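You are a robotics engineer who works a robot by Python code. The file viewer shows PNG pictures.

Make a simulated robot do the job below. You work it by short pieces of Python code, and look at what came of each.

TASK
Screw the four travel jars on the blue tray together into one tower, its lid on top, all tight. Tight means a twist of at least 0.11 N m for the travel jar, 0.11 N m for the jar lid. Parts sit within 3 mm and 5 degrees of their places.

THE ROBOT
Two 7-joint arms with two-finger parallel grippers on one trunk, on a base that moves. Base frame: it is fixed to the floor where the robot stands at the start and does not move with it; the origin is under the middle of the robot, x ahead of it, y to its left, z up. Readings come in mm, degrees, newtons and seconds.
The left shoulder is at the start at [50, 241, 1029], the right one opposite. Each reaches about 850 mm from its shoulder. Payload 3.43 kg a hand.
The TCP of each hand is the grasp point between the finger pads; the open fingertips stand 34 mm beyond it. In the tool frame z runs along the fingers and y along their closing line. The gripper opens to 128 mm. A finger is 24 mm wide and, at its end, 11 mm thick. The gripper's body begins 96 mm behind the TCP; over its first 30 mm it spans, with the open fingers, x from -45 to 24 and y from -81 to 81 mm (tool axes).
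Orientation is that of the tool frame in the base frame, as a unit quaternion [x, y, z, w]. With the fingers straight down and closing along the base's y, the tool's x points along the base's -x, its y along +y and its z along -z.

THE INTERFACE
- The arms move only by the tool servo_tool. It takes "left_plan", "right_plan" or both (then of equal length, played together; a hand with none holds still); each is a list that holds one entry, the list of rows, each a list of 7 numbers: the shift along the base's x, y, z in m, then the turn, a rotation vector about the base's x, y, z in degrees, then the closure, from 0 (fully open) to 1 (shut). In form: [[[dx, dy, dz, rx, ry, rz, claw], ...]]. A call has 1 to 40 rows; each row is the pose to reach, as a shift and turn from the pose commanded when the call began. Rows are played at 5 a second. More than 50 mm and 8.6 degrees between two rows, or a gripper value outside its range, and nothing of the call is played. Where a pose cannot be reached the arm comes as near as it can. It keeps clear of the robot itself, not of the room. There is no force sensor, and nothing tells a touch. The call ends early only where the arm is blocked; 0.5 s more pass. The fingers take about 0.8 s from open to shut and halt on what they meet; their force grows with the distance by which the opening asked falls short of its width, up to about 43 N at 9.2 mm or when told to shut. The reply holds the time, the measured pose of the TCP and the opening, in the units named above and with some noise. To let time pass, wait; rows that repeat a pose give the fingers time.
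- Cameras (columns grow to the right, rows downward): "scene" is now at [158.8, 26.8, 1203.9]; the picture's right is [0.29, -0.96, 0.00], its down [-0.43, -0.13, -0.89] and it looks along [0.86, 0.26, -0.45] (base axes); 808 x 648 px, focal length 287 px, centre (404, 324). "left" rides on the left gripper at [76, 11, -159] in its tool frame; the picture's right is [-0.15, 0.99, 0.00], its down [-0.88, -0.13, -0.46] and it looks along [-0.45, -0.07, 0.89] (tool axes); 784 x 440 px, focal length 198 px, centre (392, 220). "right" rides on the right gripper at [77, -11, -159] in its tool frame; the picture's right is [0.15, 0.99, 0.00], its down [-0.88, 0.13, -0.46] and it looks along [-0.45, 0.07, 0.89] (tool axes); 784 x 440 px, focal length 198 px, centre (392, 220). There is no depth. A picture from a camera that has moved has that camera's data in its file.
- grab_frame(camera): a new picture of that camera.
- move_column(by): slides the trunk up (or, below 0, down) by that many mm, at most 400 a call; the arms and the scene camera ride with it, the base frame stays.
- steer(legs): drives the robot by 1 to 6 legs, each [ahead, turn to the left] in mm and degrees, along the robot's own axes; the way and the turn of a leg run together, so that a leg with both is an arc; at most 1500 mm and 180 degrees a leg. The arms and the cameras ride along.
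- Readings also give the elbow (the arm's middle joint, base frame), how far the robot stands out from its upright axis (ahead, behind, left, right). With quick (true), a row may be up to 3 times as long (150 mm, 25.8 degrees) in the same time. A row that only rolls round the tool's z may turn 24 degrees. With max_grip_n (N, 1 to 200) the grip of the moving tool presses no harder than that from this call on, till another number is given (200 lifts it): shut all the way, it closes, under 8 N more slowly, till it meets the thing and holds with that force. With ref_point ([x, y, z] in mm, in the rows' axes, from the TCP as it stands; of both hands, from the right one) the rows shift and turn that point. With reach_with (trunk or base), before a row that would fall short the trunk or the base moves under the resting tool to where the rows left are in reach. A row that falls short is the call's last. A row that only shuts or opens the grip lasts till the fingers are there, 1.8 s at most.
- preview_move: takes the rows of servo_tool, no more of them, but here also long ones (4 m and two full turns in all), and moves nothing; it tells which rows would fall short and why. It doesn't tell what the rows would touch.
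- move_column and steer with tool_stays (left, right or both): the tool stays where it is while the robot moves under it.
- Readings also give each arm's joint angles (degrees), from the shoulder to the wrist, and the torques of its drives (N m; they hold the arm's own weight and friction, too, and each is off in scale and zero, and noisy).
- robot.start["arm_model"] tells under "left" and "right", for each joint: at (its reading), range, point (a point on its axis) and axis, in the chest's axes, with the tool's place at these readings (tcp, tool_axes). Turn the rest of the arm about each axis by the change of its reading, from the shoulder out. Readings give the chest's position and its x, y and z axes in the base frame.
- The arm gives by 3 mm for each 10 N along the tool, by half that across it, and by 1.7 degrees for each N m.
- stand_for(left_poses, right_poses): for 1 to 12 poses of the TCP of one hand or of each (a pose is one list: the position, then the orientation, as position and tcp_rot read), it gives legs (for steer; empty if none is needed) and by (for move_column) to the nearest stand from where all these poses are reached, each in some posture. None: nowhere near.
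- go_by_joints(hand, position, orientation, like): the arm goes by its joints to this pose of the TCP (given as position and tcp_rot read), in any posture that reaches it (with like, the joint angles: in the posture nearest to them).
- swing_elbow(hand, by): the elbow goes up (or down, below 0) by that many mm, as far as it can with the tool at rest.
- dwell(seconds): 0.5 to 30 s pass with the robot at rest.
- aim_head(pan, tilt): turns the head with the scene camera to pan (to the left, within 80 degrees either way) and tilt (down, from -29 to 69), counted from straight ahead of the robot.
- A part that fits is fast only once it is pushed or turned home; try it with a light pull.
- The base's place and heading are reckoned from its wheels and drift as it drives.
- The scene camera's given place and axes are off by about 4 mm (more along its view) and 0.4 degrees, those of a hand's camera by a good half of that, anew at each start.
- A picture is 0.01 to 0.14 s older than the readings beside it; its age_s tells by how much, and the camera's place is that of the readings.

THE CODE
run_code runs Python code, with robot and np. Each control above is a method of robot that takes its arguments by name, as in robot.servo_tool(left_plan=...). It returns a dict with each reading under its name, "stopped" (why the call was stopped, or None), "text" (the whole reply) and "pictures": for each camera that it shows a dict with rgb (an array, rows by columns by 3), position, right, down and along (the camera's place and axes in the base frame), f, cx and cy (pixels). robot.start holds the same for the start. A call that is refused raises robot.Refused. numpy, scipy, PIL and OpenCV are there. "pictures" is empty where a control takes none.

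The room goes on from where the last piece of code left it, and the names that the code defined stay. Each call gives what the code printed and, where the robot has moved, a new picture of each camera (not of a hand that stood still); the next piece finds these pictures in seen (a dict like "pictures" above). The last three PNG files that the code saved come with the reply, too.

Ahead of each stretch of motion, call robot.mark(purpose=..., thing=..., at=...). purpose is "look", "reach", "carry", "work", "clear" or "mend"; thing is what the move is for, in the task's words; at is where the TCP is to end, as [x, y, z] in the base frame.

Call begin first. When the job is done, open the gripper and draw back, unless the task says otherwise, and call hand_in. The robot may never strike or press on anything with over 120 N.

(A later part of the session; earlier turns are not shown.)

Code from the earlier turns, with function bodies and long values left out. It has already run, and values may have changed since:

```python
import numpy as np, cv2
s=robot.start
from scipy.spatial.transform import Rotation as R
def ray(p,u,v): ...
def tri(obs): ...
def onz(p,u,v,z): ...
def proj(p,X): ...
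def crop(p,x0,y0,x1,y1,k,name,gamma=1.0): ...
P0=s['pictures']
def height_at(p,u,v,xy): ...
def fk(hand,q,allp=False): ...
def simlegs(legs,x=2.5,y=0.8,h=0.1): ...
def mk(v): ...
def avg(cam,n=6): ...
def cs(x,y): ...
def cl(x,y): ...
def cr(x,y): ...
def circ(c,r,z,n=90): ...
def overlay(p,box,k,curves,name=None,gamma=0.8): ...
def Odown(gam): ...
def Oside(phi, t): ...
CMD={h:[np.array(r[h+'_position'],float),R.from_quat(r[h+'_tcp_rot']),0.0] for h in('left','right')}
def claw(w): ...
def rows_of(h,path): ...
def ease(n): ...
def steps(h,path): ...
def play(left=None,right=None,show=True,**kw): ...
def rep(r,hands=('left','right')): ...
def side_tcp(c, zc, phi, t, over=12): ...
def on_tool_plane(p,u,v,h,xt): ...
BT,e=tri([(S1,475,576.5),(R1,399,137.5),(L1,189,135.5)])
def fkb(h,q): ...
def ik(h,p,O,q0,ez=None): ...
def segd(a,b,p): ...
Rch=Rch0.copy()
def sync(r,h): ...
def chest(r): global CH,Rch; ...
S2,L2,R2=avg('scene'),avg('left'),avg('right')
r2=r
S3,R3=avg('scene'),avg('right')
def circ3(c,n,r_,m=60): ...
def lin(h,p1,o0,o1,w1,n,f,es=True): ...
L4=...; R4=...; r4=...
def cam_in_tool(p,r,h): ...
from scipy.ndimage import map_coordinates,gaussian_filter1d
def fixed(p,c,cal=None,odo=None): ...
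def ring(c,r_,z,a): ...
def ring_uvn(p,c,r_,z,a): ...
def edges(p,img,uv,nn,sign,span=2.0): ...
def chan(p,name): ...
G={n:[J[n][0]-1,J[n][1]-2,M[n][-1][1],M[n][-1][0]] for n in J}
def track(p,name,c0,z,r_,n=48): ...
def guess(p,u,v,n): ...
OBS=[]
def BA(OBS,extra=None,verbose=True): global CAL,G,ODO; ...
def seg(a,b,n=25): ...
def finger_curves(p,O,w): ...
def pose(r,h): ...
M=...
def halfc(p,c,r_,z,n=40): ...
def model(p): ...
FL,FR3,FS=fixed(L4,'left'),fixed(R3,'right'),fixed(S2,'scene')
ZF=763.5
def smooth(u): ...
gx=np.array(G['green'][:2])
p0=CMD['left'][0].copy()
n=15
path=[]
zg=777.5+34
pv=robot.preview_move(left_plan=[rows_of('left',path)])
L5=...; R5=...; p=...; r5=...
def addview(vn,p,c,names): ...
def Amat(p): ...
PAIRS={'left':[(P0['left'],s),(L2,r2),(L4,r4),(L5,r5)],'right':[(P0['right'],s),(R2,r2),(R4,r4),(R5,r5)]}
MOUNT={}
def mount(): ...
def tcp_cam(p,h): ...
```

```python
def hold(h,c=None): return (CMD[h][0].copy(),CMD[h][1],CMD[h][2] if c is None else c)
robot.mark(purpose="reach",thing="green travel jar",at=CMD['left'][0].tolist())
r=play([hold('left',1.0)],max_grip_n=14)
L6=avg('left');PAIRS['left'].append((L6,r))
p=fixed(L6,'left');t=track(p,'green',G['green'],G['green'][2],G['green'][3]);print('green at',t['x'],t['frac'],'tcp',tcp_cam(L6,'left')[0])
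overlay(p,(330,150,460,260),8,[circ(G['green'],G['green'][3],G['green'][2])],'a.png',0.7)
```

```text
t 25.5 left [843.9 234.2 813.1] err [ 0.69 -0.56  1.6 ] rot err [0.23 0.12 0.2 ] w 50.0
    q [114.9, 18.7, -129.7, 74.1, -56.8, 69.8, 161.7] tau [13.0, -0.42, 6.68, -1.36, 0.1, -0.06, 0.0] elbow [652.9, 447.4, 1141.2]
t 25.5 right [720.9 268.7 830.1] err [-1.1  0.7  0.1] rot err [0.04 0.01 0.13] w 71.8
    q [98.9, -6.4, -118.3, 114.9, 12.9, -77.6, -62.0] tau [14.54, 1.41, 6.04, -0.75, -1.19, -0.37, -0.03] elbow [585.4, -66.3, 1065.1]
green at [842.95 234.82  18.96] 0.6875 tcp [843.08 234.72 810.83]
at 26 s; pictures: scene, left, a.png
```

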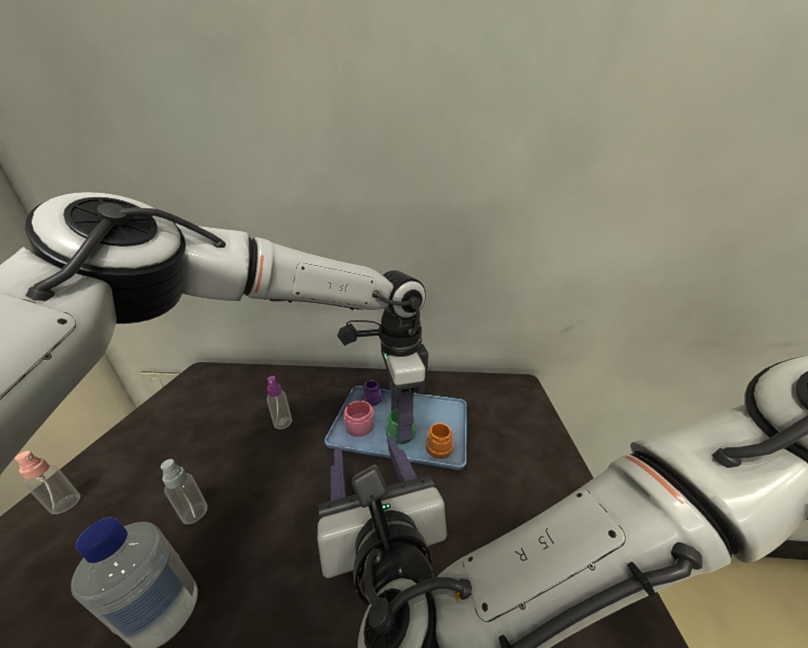

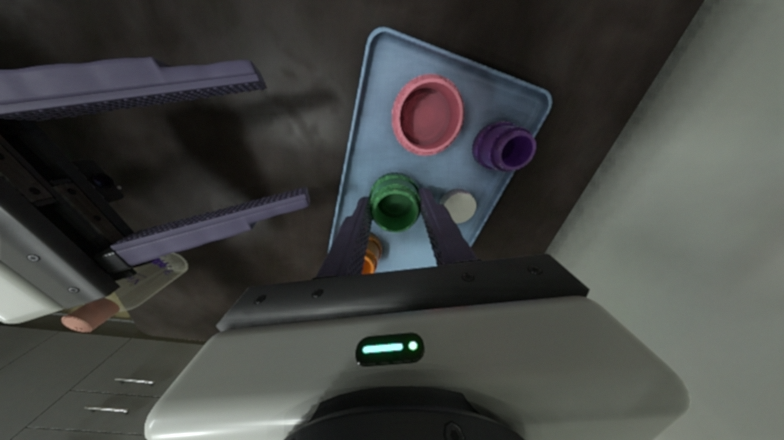

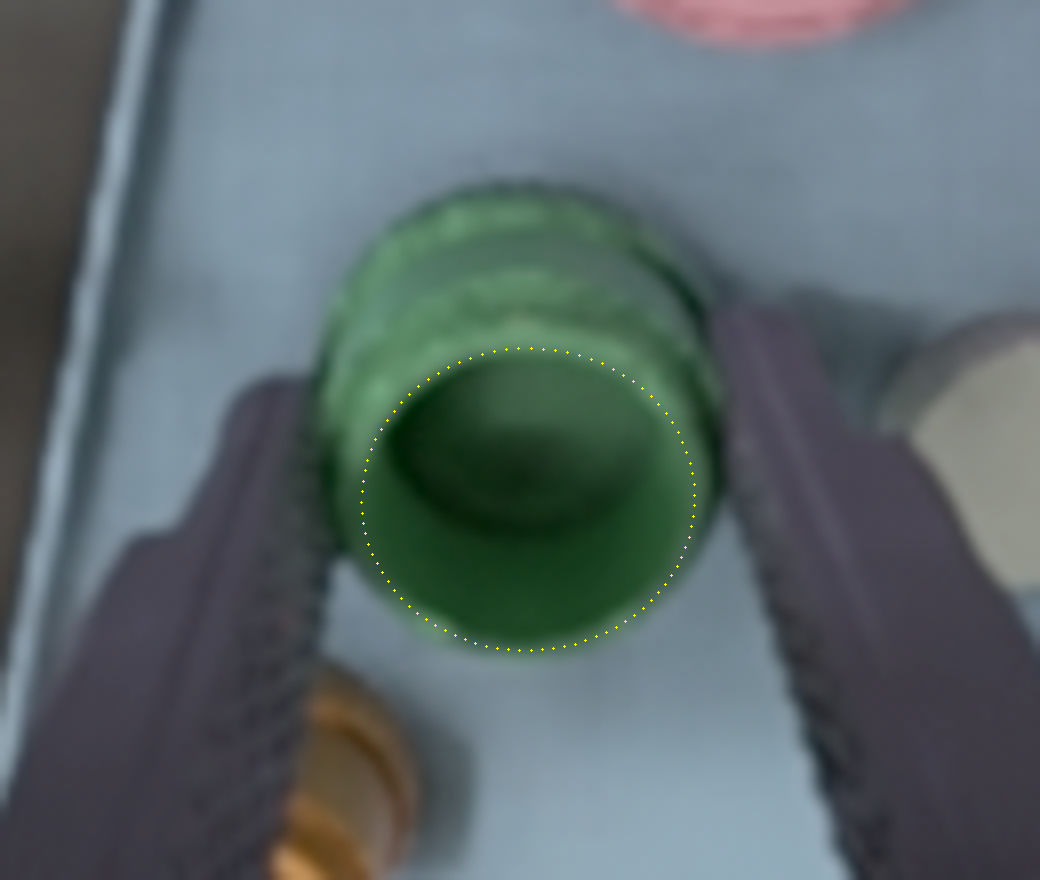

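```python
px=np.array(G['pink'][:2]);p0=CMD['left'][0].copy();n=14
pathL=[]
for i in range(n):
    uu=(i+1)/n
    z=p0[2]+(872-p0[2])*smooth(uu/0.45);k=smooth((uu-0.3)/0.6)
    pathL.append((np.r_[p0[:2]+(px-p0[:2])*k,z],Odown(290+11*k),1.0))
gR=side_tcp(px,780.5,22,17,over=9);print(gR)
pathR=[hold('right')]*3+lin('right',gR,[22,21],[22,17],68,11,Oside)
print(steps('left',pathL),steps('right',pathR))
pv=robot.preview_move(left_plan=[rows_of('left',pathL)],right_plan=[rows_of('right',pathR)]);print(pv['text'])
if 'every row' in pv['text']:
    robot.mark(purpose="carry",thing="green travel jar over the pink travel jar",at=[float(px[0]),float(px[1]),872])
    r=play(pathL,pathR);r7=r;chest(r)
    P,O,pts=fkb('right',r['right_joint angles']);print('forearm axis to bottle top',segd(pts[3],pts[5],BT+[-3,-3,8]))
    L7,R7=avg('left'),avg('right');PAIRS['left'].append((L7,r));PAIRS['right'].append((R7,r))
    print(tcp_cam(L7,'left')[0],tcp_cam(R7,'right')[0])
    p=fixed(R7,'right')
    cur=[circ(px,23.1,804.1),halfc(p,px,28.5,796),halfc(p,px,28.5,764.2),halfc(p,px,28.5,764.2+60.5),halfc(p,px,28.5,775.2+60.5)]
    overlay(p,(325,110,465,260),7,cur,'a.png',0.7)
```

```text
[829.34 309.16 787.81]
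(np.float64(14.9), np.float64(2.0)) (np.float64(14.4), np.float64(0.5))
every row is in reach
t 28.6 left [851.3 319.5 873.5] err [-0.21  1.39  1.5 ] rot err [ 0.16  0.04 -0.23] w 50.0
    q [123.4, 29.3, -132.5, 77.4, -55.5, 75.6, 163.9] tau [12.53, -0.99, 6.91, -1.29, 0.05, -0.1, 0.0] elbow [627.8, 503.5, 1174.2]
t 28.6 right [828.7 309.6 788.5] err [-0.64  0.44  0.69] rot err [-0.36  0.17  0.15] w 69.1
    q [85.1, -11.1, -118.0, 84.5, 2.5, -60.1, -68.1] tau [16.33, -0.81, 6.08, -0.29, -1.24, -0.3, 0.05] elbow [582.5, -39.3, 996.4]
forearm axis to bottle top 91.48606412504719
[851.63 319.22 873.47] [828.04 309.76 789.59]
at 29 s; pictures: scene, right, left, a.png
```

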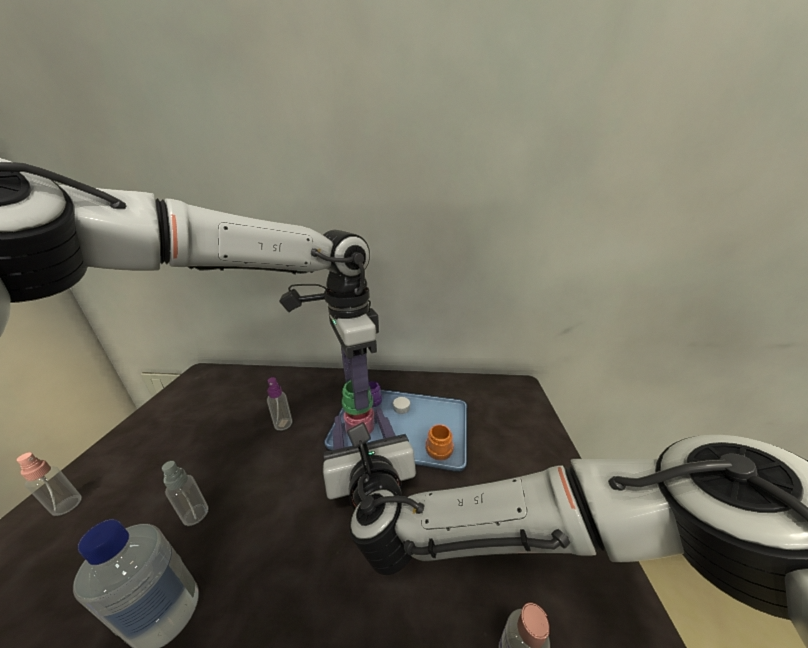

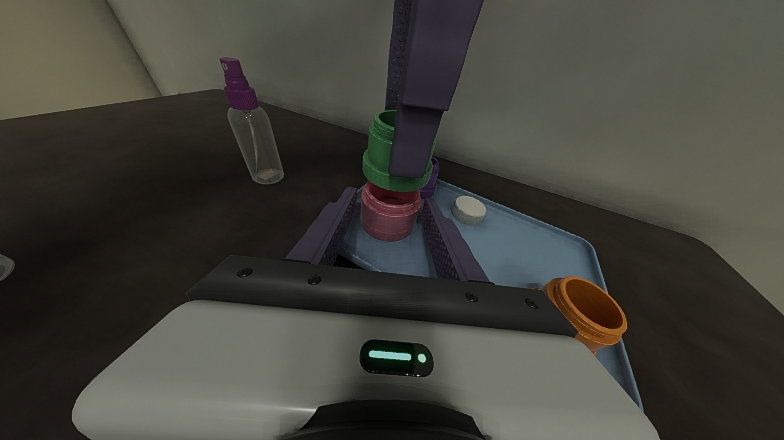

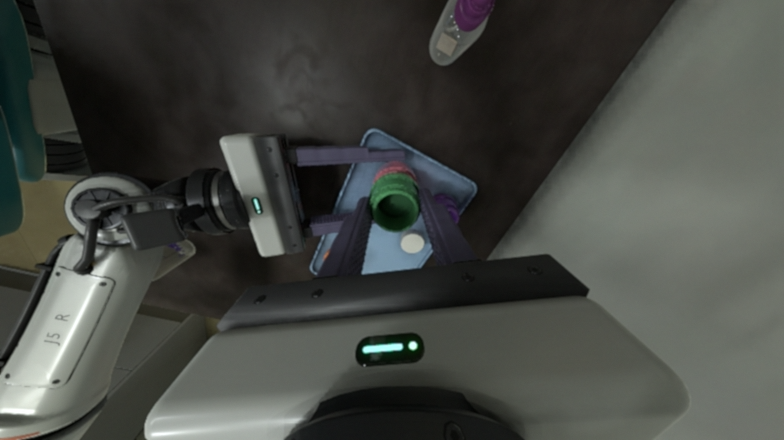

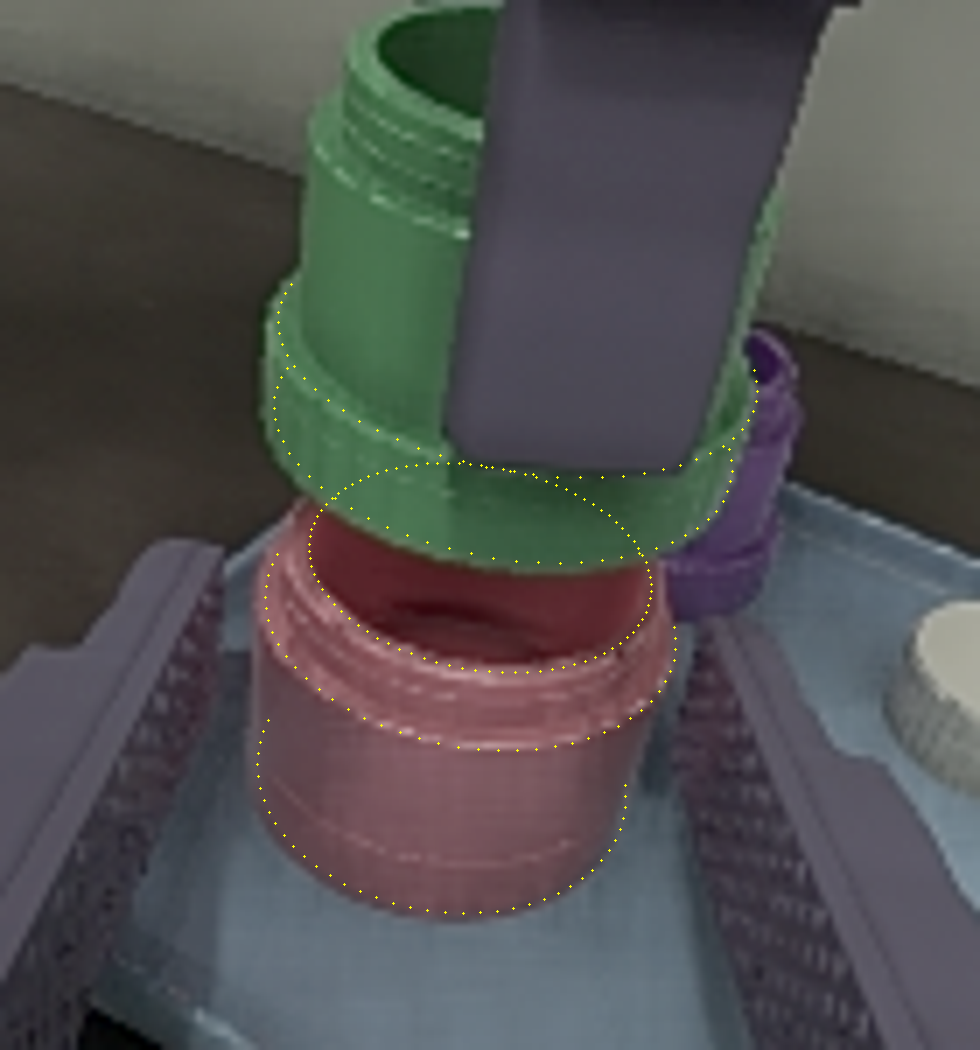

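```python
pR=CMD['right'][0]+[0.8,0.3,-2.0];OR=CMD['right'][1]
robot.mark(purpose="reach",thing="pink travel jar, to hold it",at=pR.tolist())
r=play(right=[(pR,OR,CMD['right'][2]),(pR,OR,claw(62)),(pR,OR,1.0)],max_grip_n=30)
L8,R8=avg('left'),avg('right');PAIRS['left'].append((L8,r));PAIRS['right'].append((R8,r))
print(tcp_cam(L8,'left')[0],tcp_cam(R8,'right')[0])
p=fixed(R8,'right');tl=tcp_cam(L8,'left')[0];zb=764.2+tl[2]-810.8
cur=[circ(px,23.1,804.1),halfc(p,px,28.7,796),halfc(p,px,28.7,764.2),halfc(p,tl,28.9,zb),halfc(p,tl,28.9,zb+11)]
overlay(p,(345,135,445,250),10,cur,'a.png',0.7)
p=fixed(L8,'left')
cur=[circ(tl,19.6,zb+40),halfc(p,px,28.7,796),halfc(p,px,28.7,764.2),halfc(p,tl,28.9,zb)]
overlay(p,(350,140,440,240),10,cur,'b.png',0.7)
```

```text
t 29.9 left [851.4 319.7 873.2] err [-0.11  1.59  1.2 ] rot err [ 0.16  0.04 -0.23] w 50.0
    q [123.4, 29.3, -132.5, 77.4, -55.5, 75.5, 163.9] tau [12.58, -1.56, 6.94, -1.38, 0.11, -0.02, 0.09] elbow [627.8, 503.5, 1174.2]
t 29.9 right [829.9 309.6 786. ] err [-0.24  0.14  0.19] rot err [-0.36  0.17  0.15] w 57.0
    q [84.9, -11.1, -118.2, 84.2, 2.2, -59.9, -67.9] tau [16.74, -1.21, 6.43, -1.01, -1.1, -0.31, -0.03] elbow [587.4, -38.7, 994.3]
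[851.77 319.46 873.14] [828.46 309.03 788.17]
at 30 s; pictures: scene, right, a.png, b.png
```

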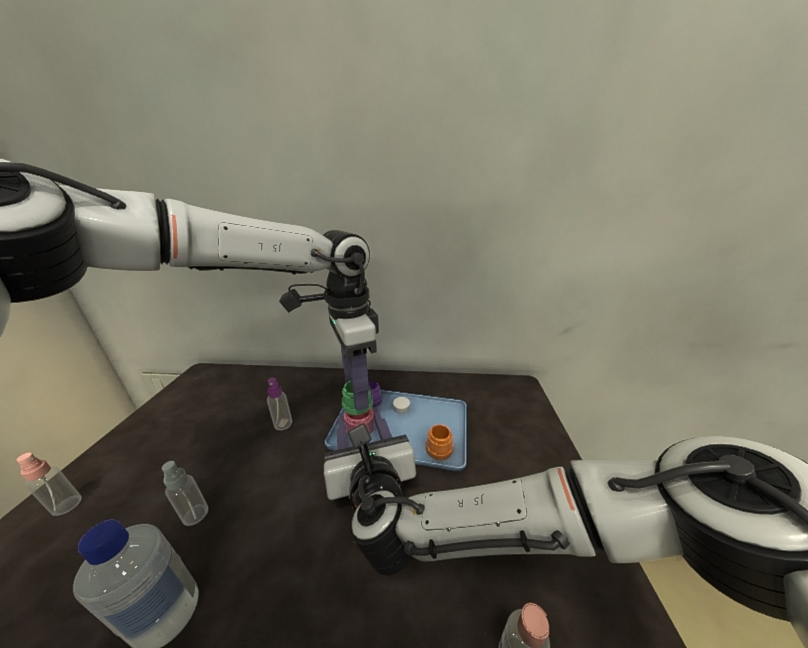

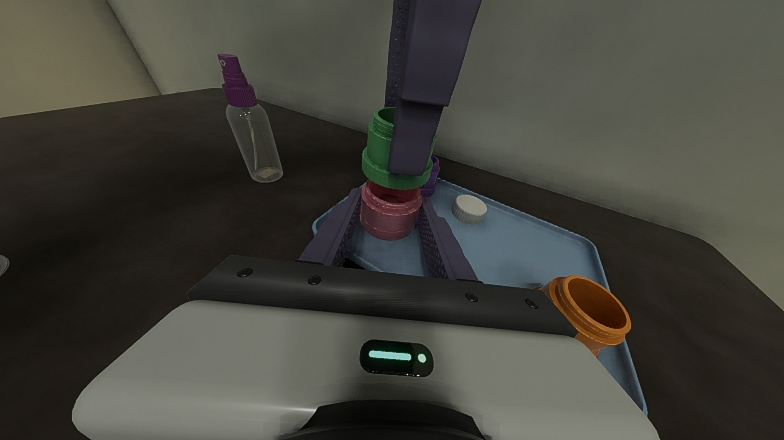

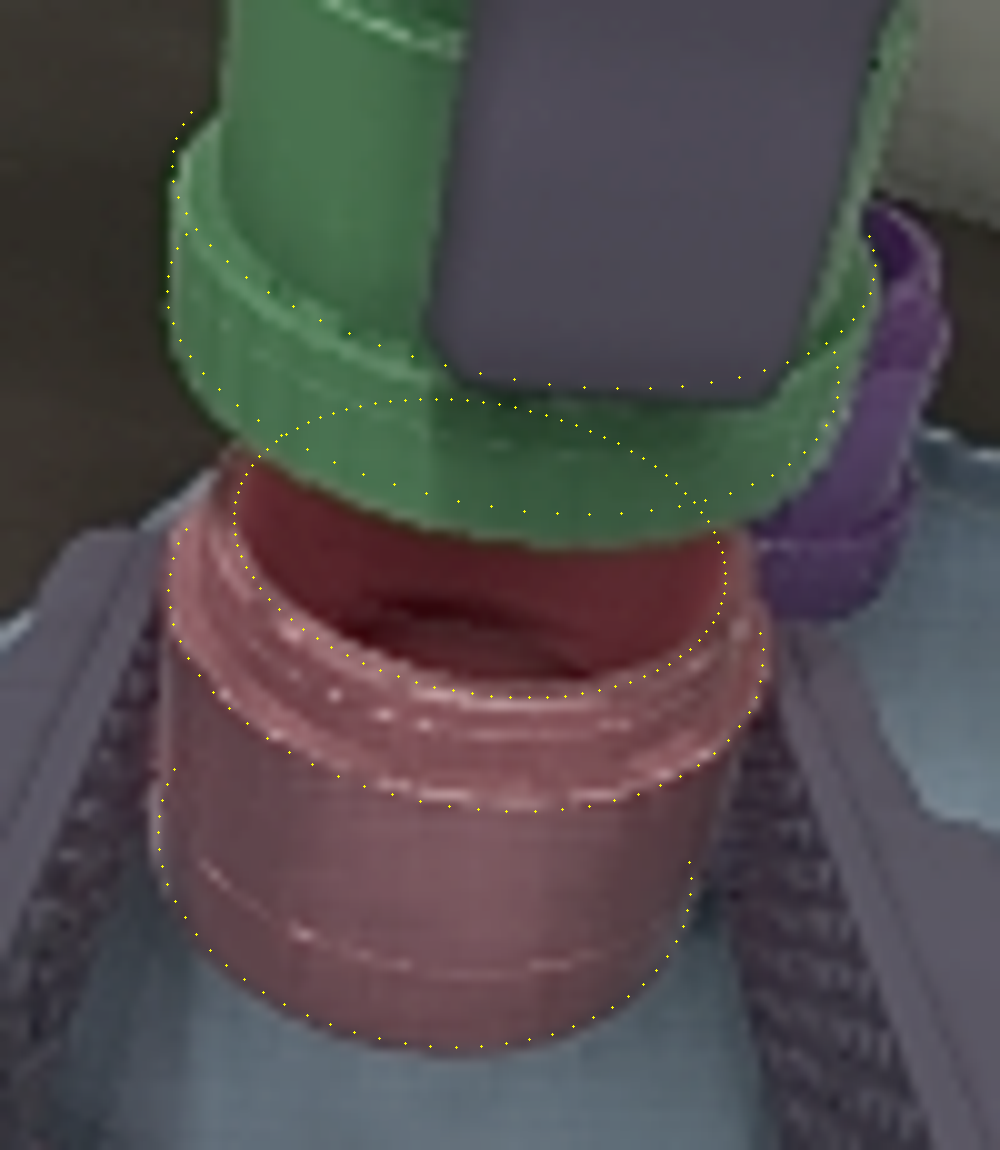

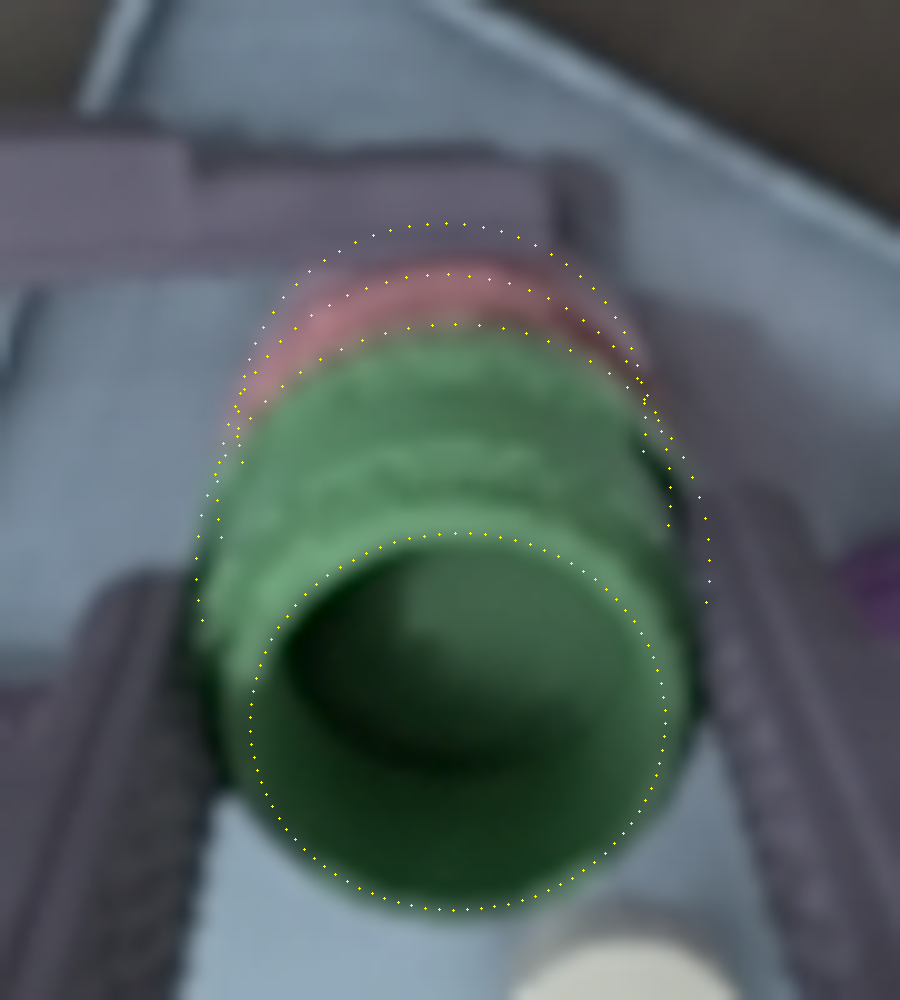

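```python
AX=np.array([851.7,317.7]);GAM=301.0
def jac_force(r,h,r0):
    P,O,pts,ax=fk(h,r[h+'_joint angles'],True)
    Jv=np.cross(ax,(P-pts)/1000.);dt=np.array(r[h+'_joint torques'])-np.array(r0[h+'_joint torques'])
    w=1/np.array([.4,.4,.25,.2,.06,.06,.04])
    return Rch@np.linalg.lstsq(Jv*w[:,None],dt*w,rcond=None)[0]
def side(zb,rs,name='a.png',box=None,k=10,extra=[],zs=None):
    p=fixed(avg('right',4),'right');c=px+[-0.1,0.35]
    if box is None:
        uv=proj(p,np.r_[c,zb]);box=(int(uv[0])-55,max(0,int(uv[1])-45),int(uv[0])+55,max(0,int(uv[1])-45)+100)
    overlay(p,box,k,[halfc(p,c,rs,z,14) for z in ([zb] if zs is None else zs)]+extra,name,0.7);return p
r_free=r
p0=CMD['left'][0].copy()
path=[(np.r_[AX,z],Odown(GAM),1.0) for z in (868,861,855,852,850,849)]
robot.mark(purpose="carry",thing="green travel jar onto the pink travel jar",at=[851.7,317.7,849])
r=play(path);print('force by the hand',jac_force(r,'left',r_free))
R9=side(796,28.7,zs=[796,849-47.3]);L9=avg('left');print(tcp_cam(L9,'left')[0])
```

```text
t 31.2 left [852.4 317.9 850.9] err [0.7 0.2 1.9] rot err [ 0.16  0.04 -0.23] w 50.0
    q [121.4, 29.3, -133.0, 78.2, -56.6, 73.0, 164.5] tau [10.87, -1.56, 6.86, -1.0, 0.13, -0.39, 0.03] elbow [630.2, 505.3, 1161.8]
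t 31.2 right [829.8 309.6 786. ] err [-0.34  0.14  0.19] rot err [-0.27  0.09  0.04] w 57.0
    q [84.9, -11.1, -118.2, 84.2, 2.1, -59.9, -67.9] tau [16.71, -1.7, 6.44, -0.89, -1.4, -0.2, 0.03] elbow [587.4, -38.7, 994.3]
force by the hand [ 1.03 -1.21 -3.31]
[850.96 318.92 850.05]
at 31 s; pictures: scene, left, a.png
```

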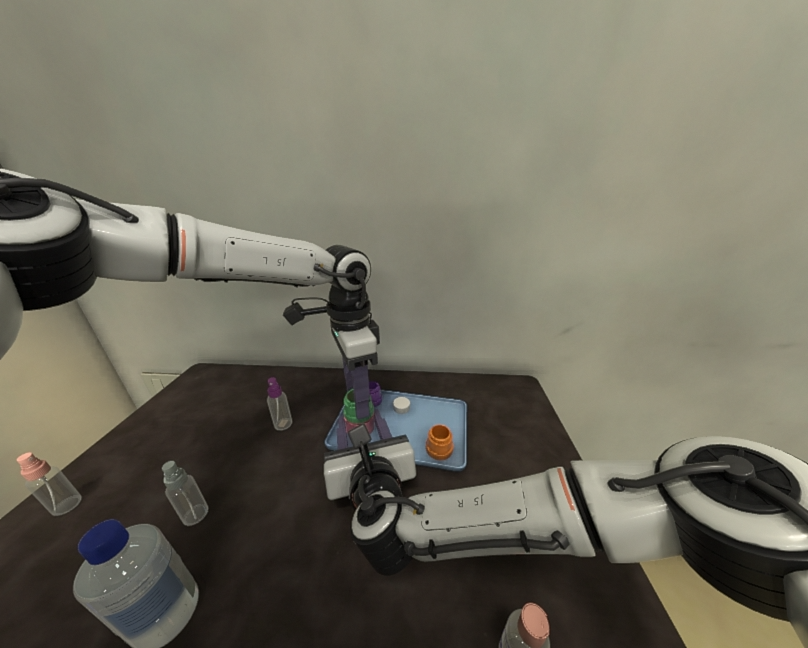

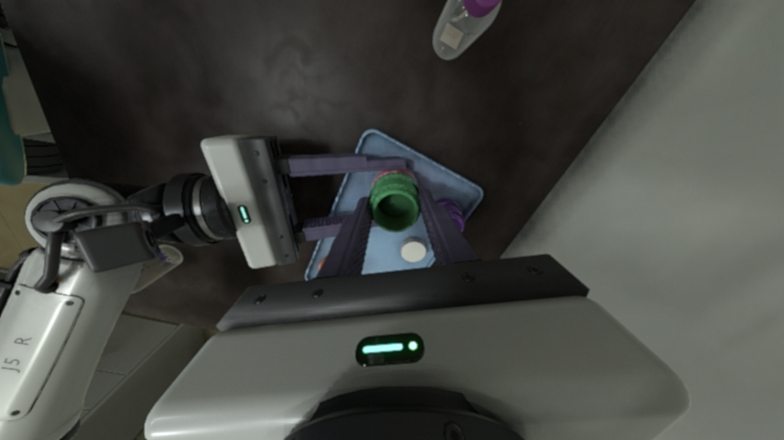

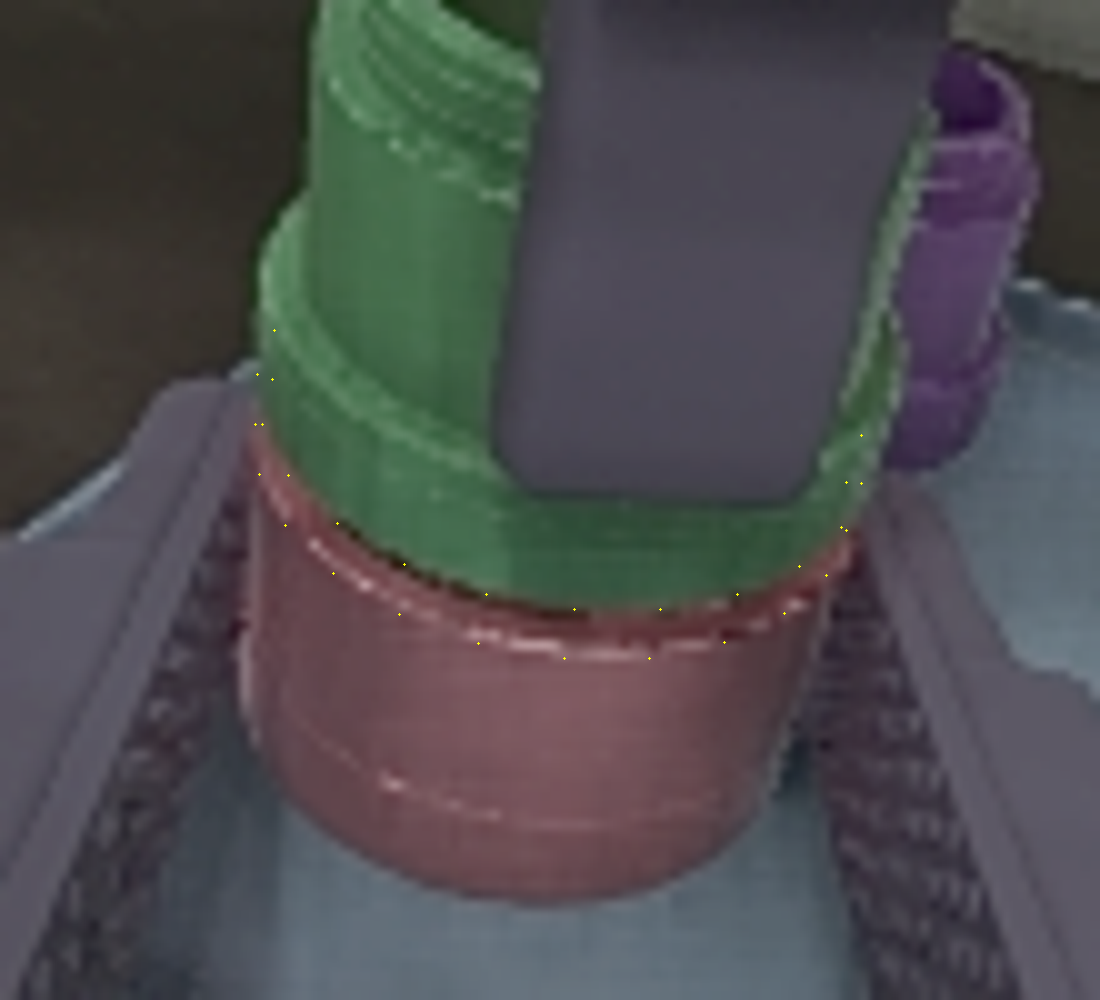

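```python
def zprofile(p,c,rs,z0,z1,half=0.7,a_off=0):
    a0=np.arctan2(p['position'][1]-c[1],p['position'][0]-c[0])+a_off;a=a0+np.linspace(-half,half,41)
    zs=np.arange(z0,z1,0.1);im=p['rgb'].astype(float)
    uv=np.array([proj(p,ring(c,rs,z,a)) for z in zs])
    return zs,np.stack([map_coordinates(im[...,k],[uv[...,1]-.5,uv[...,0]-.5],order=3).mean(1) for k in range(3)],1)
def zedge(p,c,rs,z0,z1,wts,**kw):
    zs,pr=zprofile(p,c,rs,z0,z1,**kw);g=gaussian_filter1d(pr@np.array(wts,float),4,order=1);return round(float(zs[g.argmax()]),2)
def zridge(p,c,rs,z0,z1,**kw):
    zs,pr=zprofile(p,c,rs,z0,z1,**kw);g=-gaussian_filter1d(pr.sum(1),5,order=2,mode='nearest');return round(float(zs[g.argmax()]),2)
PC=px+[-0.1,0.35]
def gap1(p): return zedge(p,PC,28.7,794,808,(-0.5,1,-0.5)),zridge(p,PC,28.7,792,799),zedge(p,PC,28.7,758,770,(1,0,-1))
print(gap1(R9))
r_a=r
r=play([(np.r_[AX,z],Odown(GAM),1.0) for z in (847.5,846.5)]);print('force by the hand',jac_force(r,'left',r_a))
R10=side(796,28.7,zs=[796,846.5-47.3]);print(gap1(R10))
```

```text
(801.8, 797.0, 763.0)
t 31.8 left [852.4 317.8 850.8] err [0.7 0.1 4.3] rot err [ 0.16  0.04 -0.23] w 50.0
    q [121.3, 29.3, -133.0, 78.1, -56.7, 73.0, 164.5] tau [9.13, -2.05, 5.58, -0.55, 0.12, -0.67, 0.05] elbow [630.2, 505.3, 1161.8]
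t 31.8 right [829.8 309.5 785.9] err [-0.34  0.04  0.09] rot err [-0.27  0.09  0.04] w 57.0
    q [84.8, -11.1, -118.2, 84.1, 2.1, -59.9, -67.9] tau [16.95, -1.93, 6.79, -0.65, -1.62, -0.15, 0.01] elbow [587.4, -38.7, 994.3]
force by the hand [ 0.94 -0.66 -4.68]
(801.6, 796.9, 762.9)
at 32 s; pictures: scene, a.png
```

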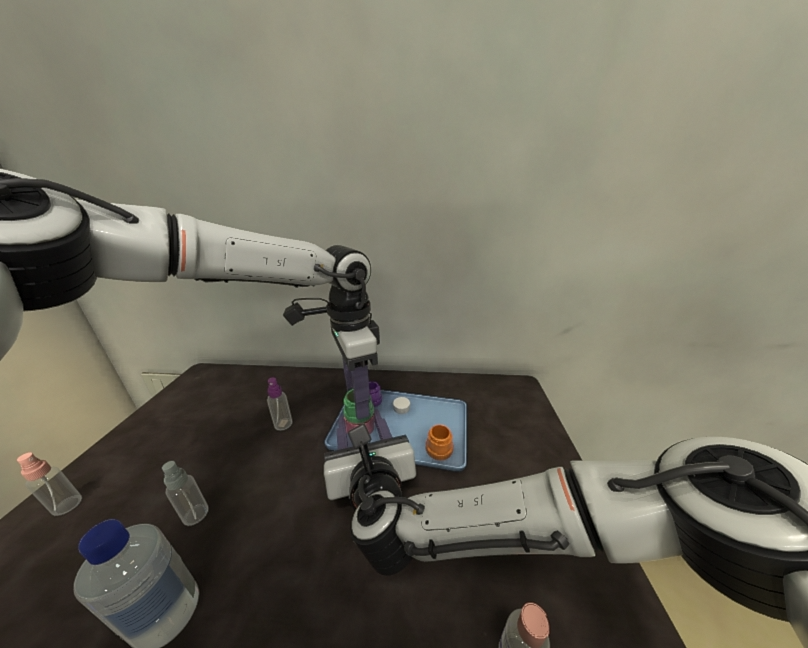

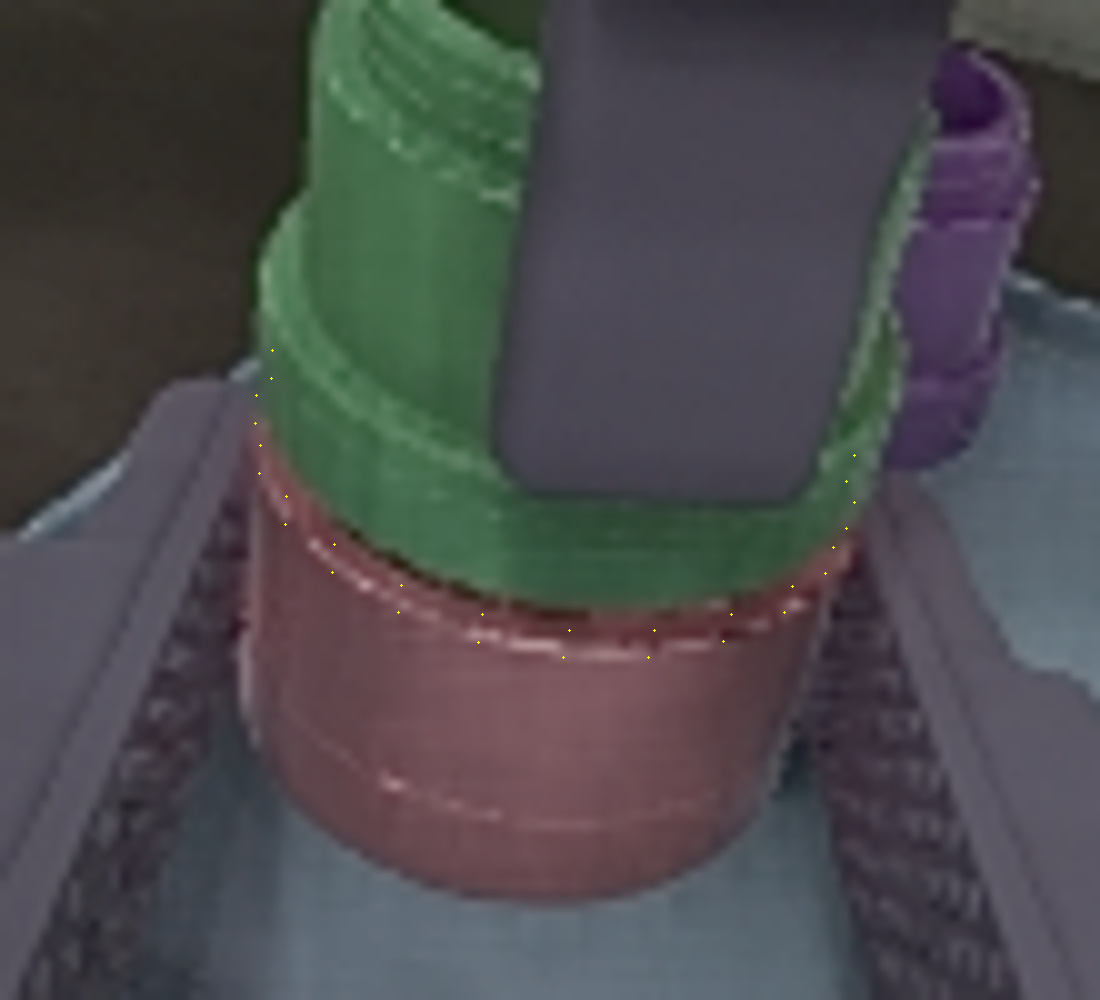

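```python
def twist(deg,dz,step=20,c=1.0,show=True,**kw):
    global GAM
    n=int(np.ceil(abs(deg)/step-1e-9));p0=CMD['left'][0].copy()
    path=[(p0+[0,0,dz*(i+1)/n],Odown(GAM-deg*(i+1)/n),c) for i in range(n)]
    r=play(path,show=show,**kw);GAM-=deg;return r
robot.mark(purpose="work",thing="screw the green travel jar onto the pink travel jar",at=[851.7,317.7,846.5])
r=twist(150,0,step=19);print('force by the hand',jac_force(r,'left',r_free))
R11=side(796,28.7);print(gap1(R11))
```

```text
t 33.8 left [851.5 317.6 848.6] err [-0.2 -0.1  2.1] rot err [ 0.08 -0.14  0.18] w 50.0
    q [110.5, 35.7, -112.8, 78.6, -71.8, 83.2, 20.4] tau [10.23, -1.48, 7.03, 0.23, 0.14, -0.39, -0.01] elbow [641.4, 531.4, 1115.1]
t 33.8 right [829.8 309.4 785.9] err [-0.34 -0.06  0.09] rot err [-0.08 -0.03  0.02] w 57.0
    q [85.1, -11.0, -118.0, 84.4, 2.4, -60.0, -68.0] tau [17.22, -2.53, 7.2, -0.32, -1.93, -0.14, -0.02] elbow [585.1, -40.6, 996.3]
force by the hand [ 0.5  -1.68 -4.22]
(800.4, 796.9, 763.0)
at 34 s; pictures: scene, left, a.png
```

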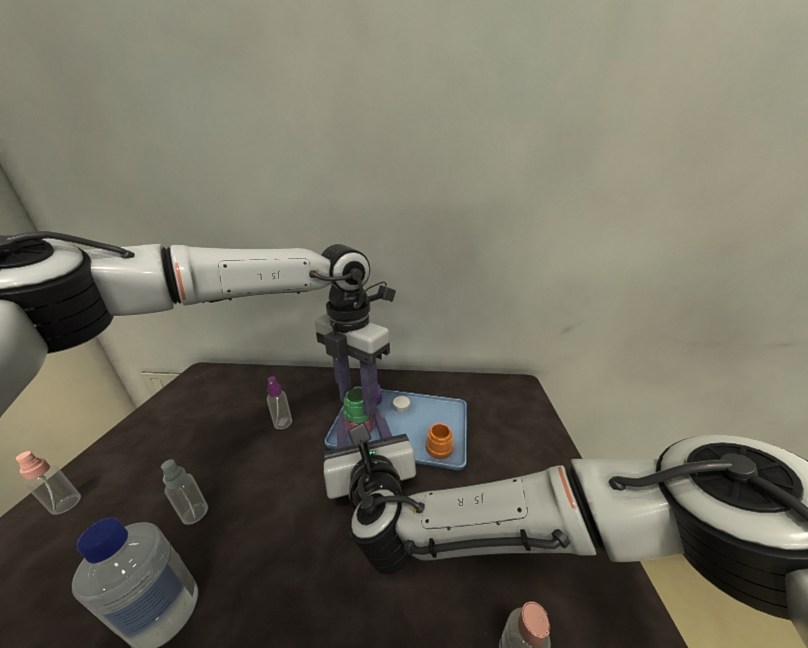

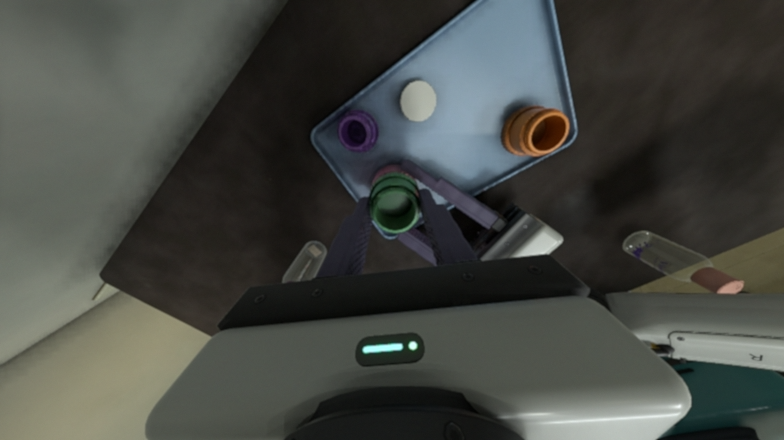

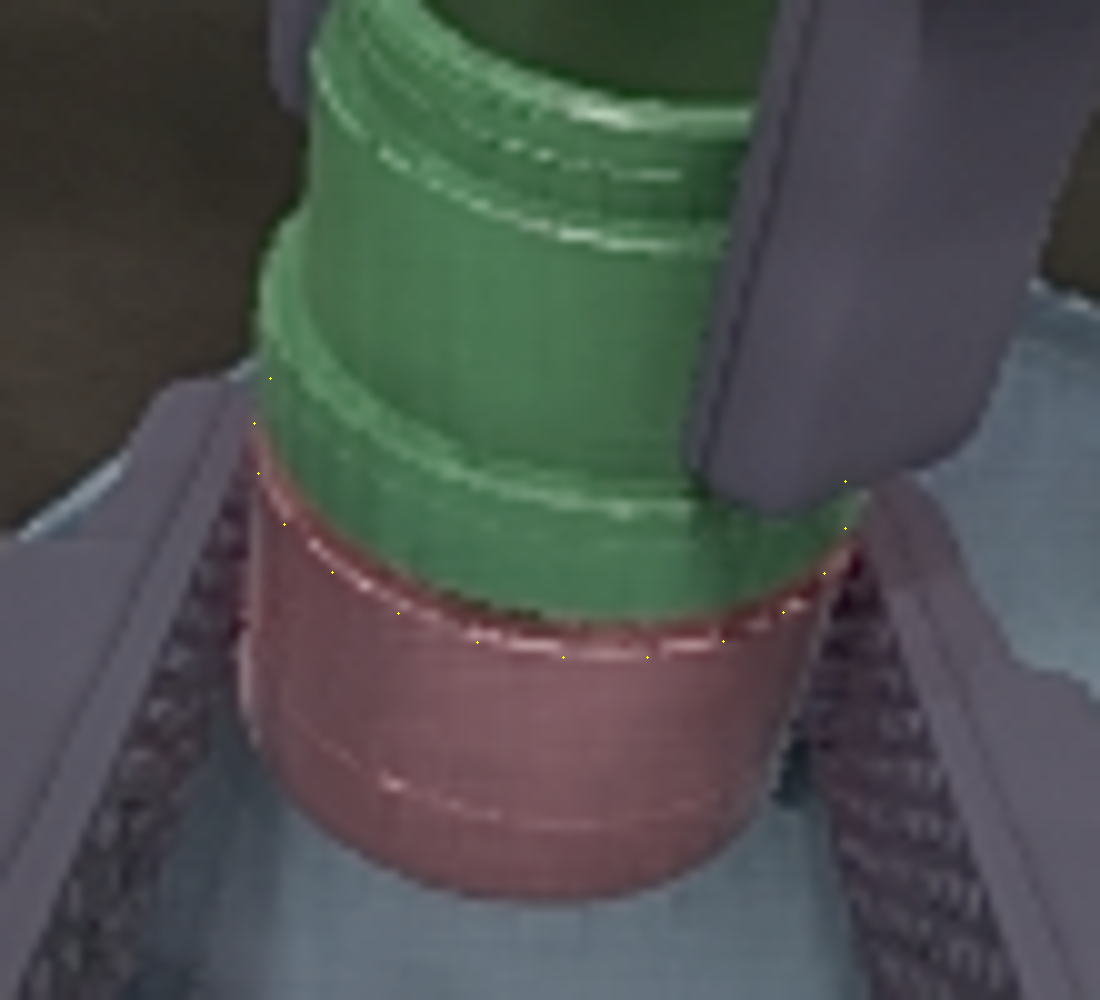

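```python
r=twist(182,-1.3,step=21);print('force by the hand',jac_force(r,'left',r_free))
R12=side(796,28.7);print(gap1(R12))
```

```text
t 36.1 left [852.  317.5 848. ] err [ 0.3 -0.2  2.8] rot err [ 0.14  0.08 -0.1 ] w 50.0
    q [103.5, 37.1, -101.3, 78.0, -78.9, 89.4, -160.8] tau [10.89, -1.36, 7.84, 0.52, 0.01, -0.32, -0.06] elbow [647.3, 538.8, 1083.6]
t 36.1 right [829.7 309.5 786. ] err [-0.44  0.04  0.19] rot err [-0.17  0.05  0.13] w 57.0
    q [85.4, -11.0, -117.8, 84.6, 2.7, -60.1, -68.2] tau [17.45, -2.01, 7.06, -0.46, -1.57, -0.09, -0.06] elbow [584.6, -41.0, 992.0]
force by the hand [ 0.5  -1.31 -1.81]
(798.8, 796.7, 762.7)
at 36 s; pictures: scene, left, a.png
```

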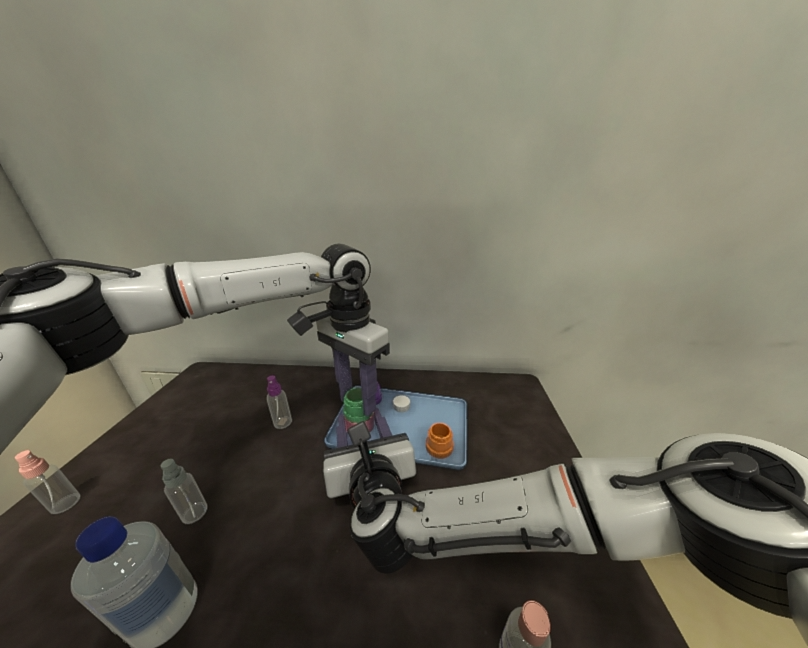

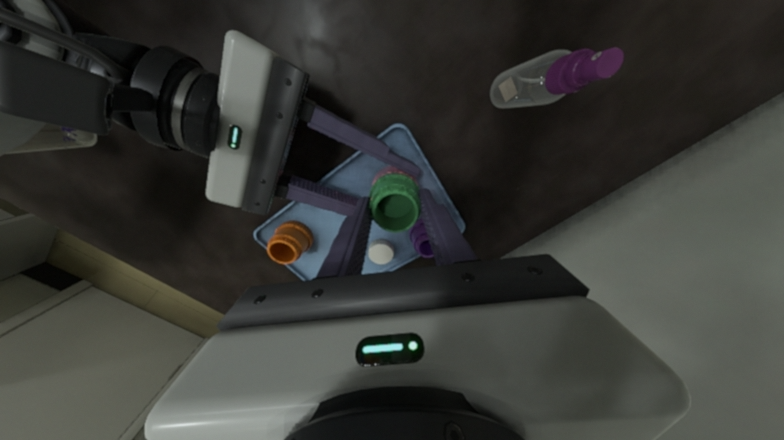

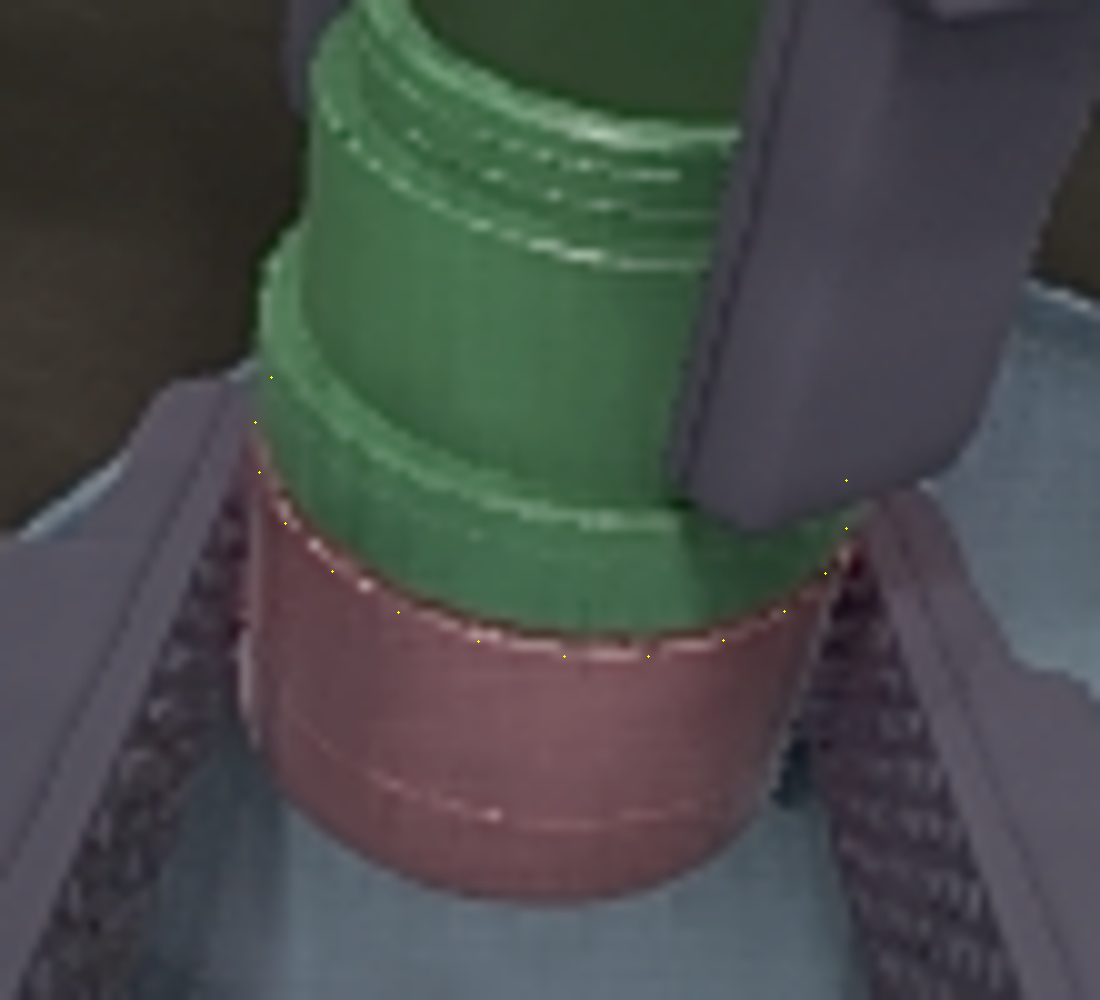

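```python
def regrip(back,w,dz,step=23,**kw):
    global GAM
    p0=CMD['left'][0].copy();n=int(np.ceil(back/step))
    path=[(p0,Odown(GAM),claw(w))]+[(p0+[0,0,dz*min(1,(i+1)/3)],Odown(GAM+back*(i+1)/n),claw(w)) for i in range(n)]
    path+=[(path[-1][0],path[-1][1],1.0)]
    r=play(path,**kw);GAM+=back;return r
robot.mark(purpose="work",thing="screw the green travel jar tight",at=[851.7,317.7,846])
r=regrip(300,61,1.8,max_grip_n=14);r_free2=r
print(gap1(side(796,28.7,'b.png')))
r=twist(110,-1.2,step=19)
R13=side(796,28.7);print(gap1(R13))
```

```text
t 41.1 left [851.8 317.6 847.6] err [ 0.1 -0.1  0.6] rot err [-0.24  0.08  0.03] w 49.6
    q [117.7, 32.3, -125.7, 78.4, -62.5, 76.5, 134.9] tau [12.86, -1.05, 7.55, -0.81, 0.12, -0.1, 0.06] elbow [634.7, 516.7, 1142.3]
t 41.1 right [829.8 309.8 786. ] err [-0.34  0.34  0.19] rot err [-0.23  0.03  0.22] w 57.0
    q [85.3, -11.0, -117.9, 84.5, 2.6, -60.0, -68.2] tau [16.8, -0.27, 6.21, -0.51, -1.25, -0.34, 0.01] elbow [585.4, -40.9, 992.5]
(799.0, 797.0, 763.0)
t 42.7 left [851.4 318.  845.5] err [-0.3  0.3 -0.3] rot err [ 0.29  0.3  -0.09] w 50.0
    q [110.3, 35.3, -113.4, 78.2, -71.4, 83.0, 27.9] tau [11.93, -2.25, 9.24, -0.28, 0.3, -0.53, -0.04] elbow [639.1, 531.1, 1114.5]
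t 42.7 right [830.  309.5 786.1] err [-0.14  0.04  0.29] rot err [-0.18  0.11  0.11] w 57.0
    q [85.0, -11.0, -118.0, 84.3, 2.3, -60.0, -67.9] tau [16.32, -1.53, 6.84, -0.2, -1.32, -0.02, -0.13] elbow [585.1, -42.3, 992.3]
(798.3, 796.9, 763.0)
at 43 s; pictures: scene, left, b.png, a.png
```

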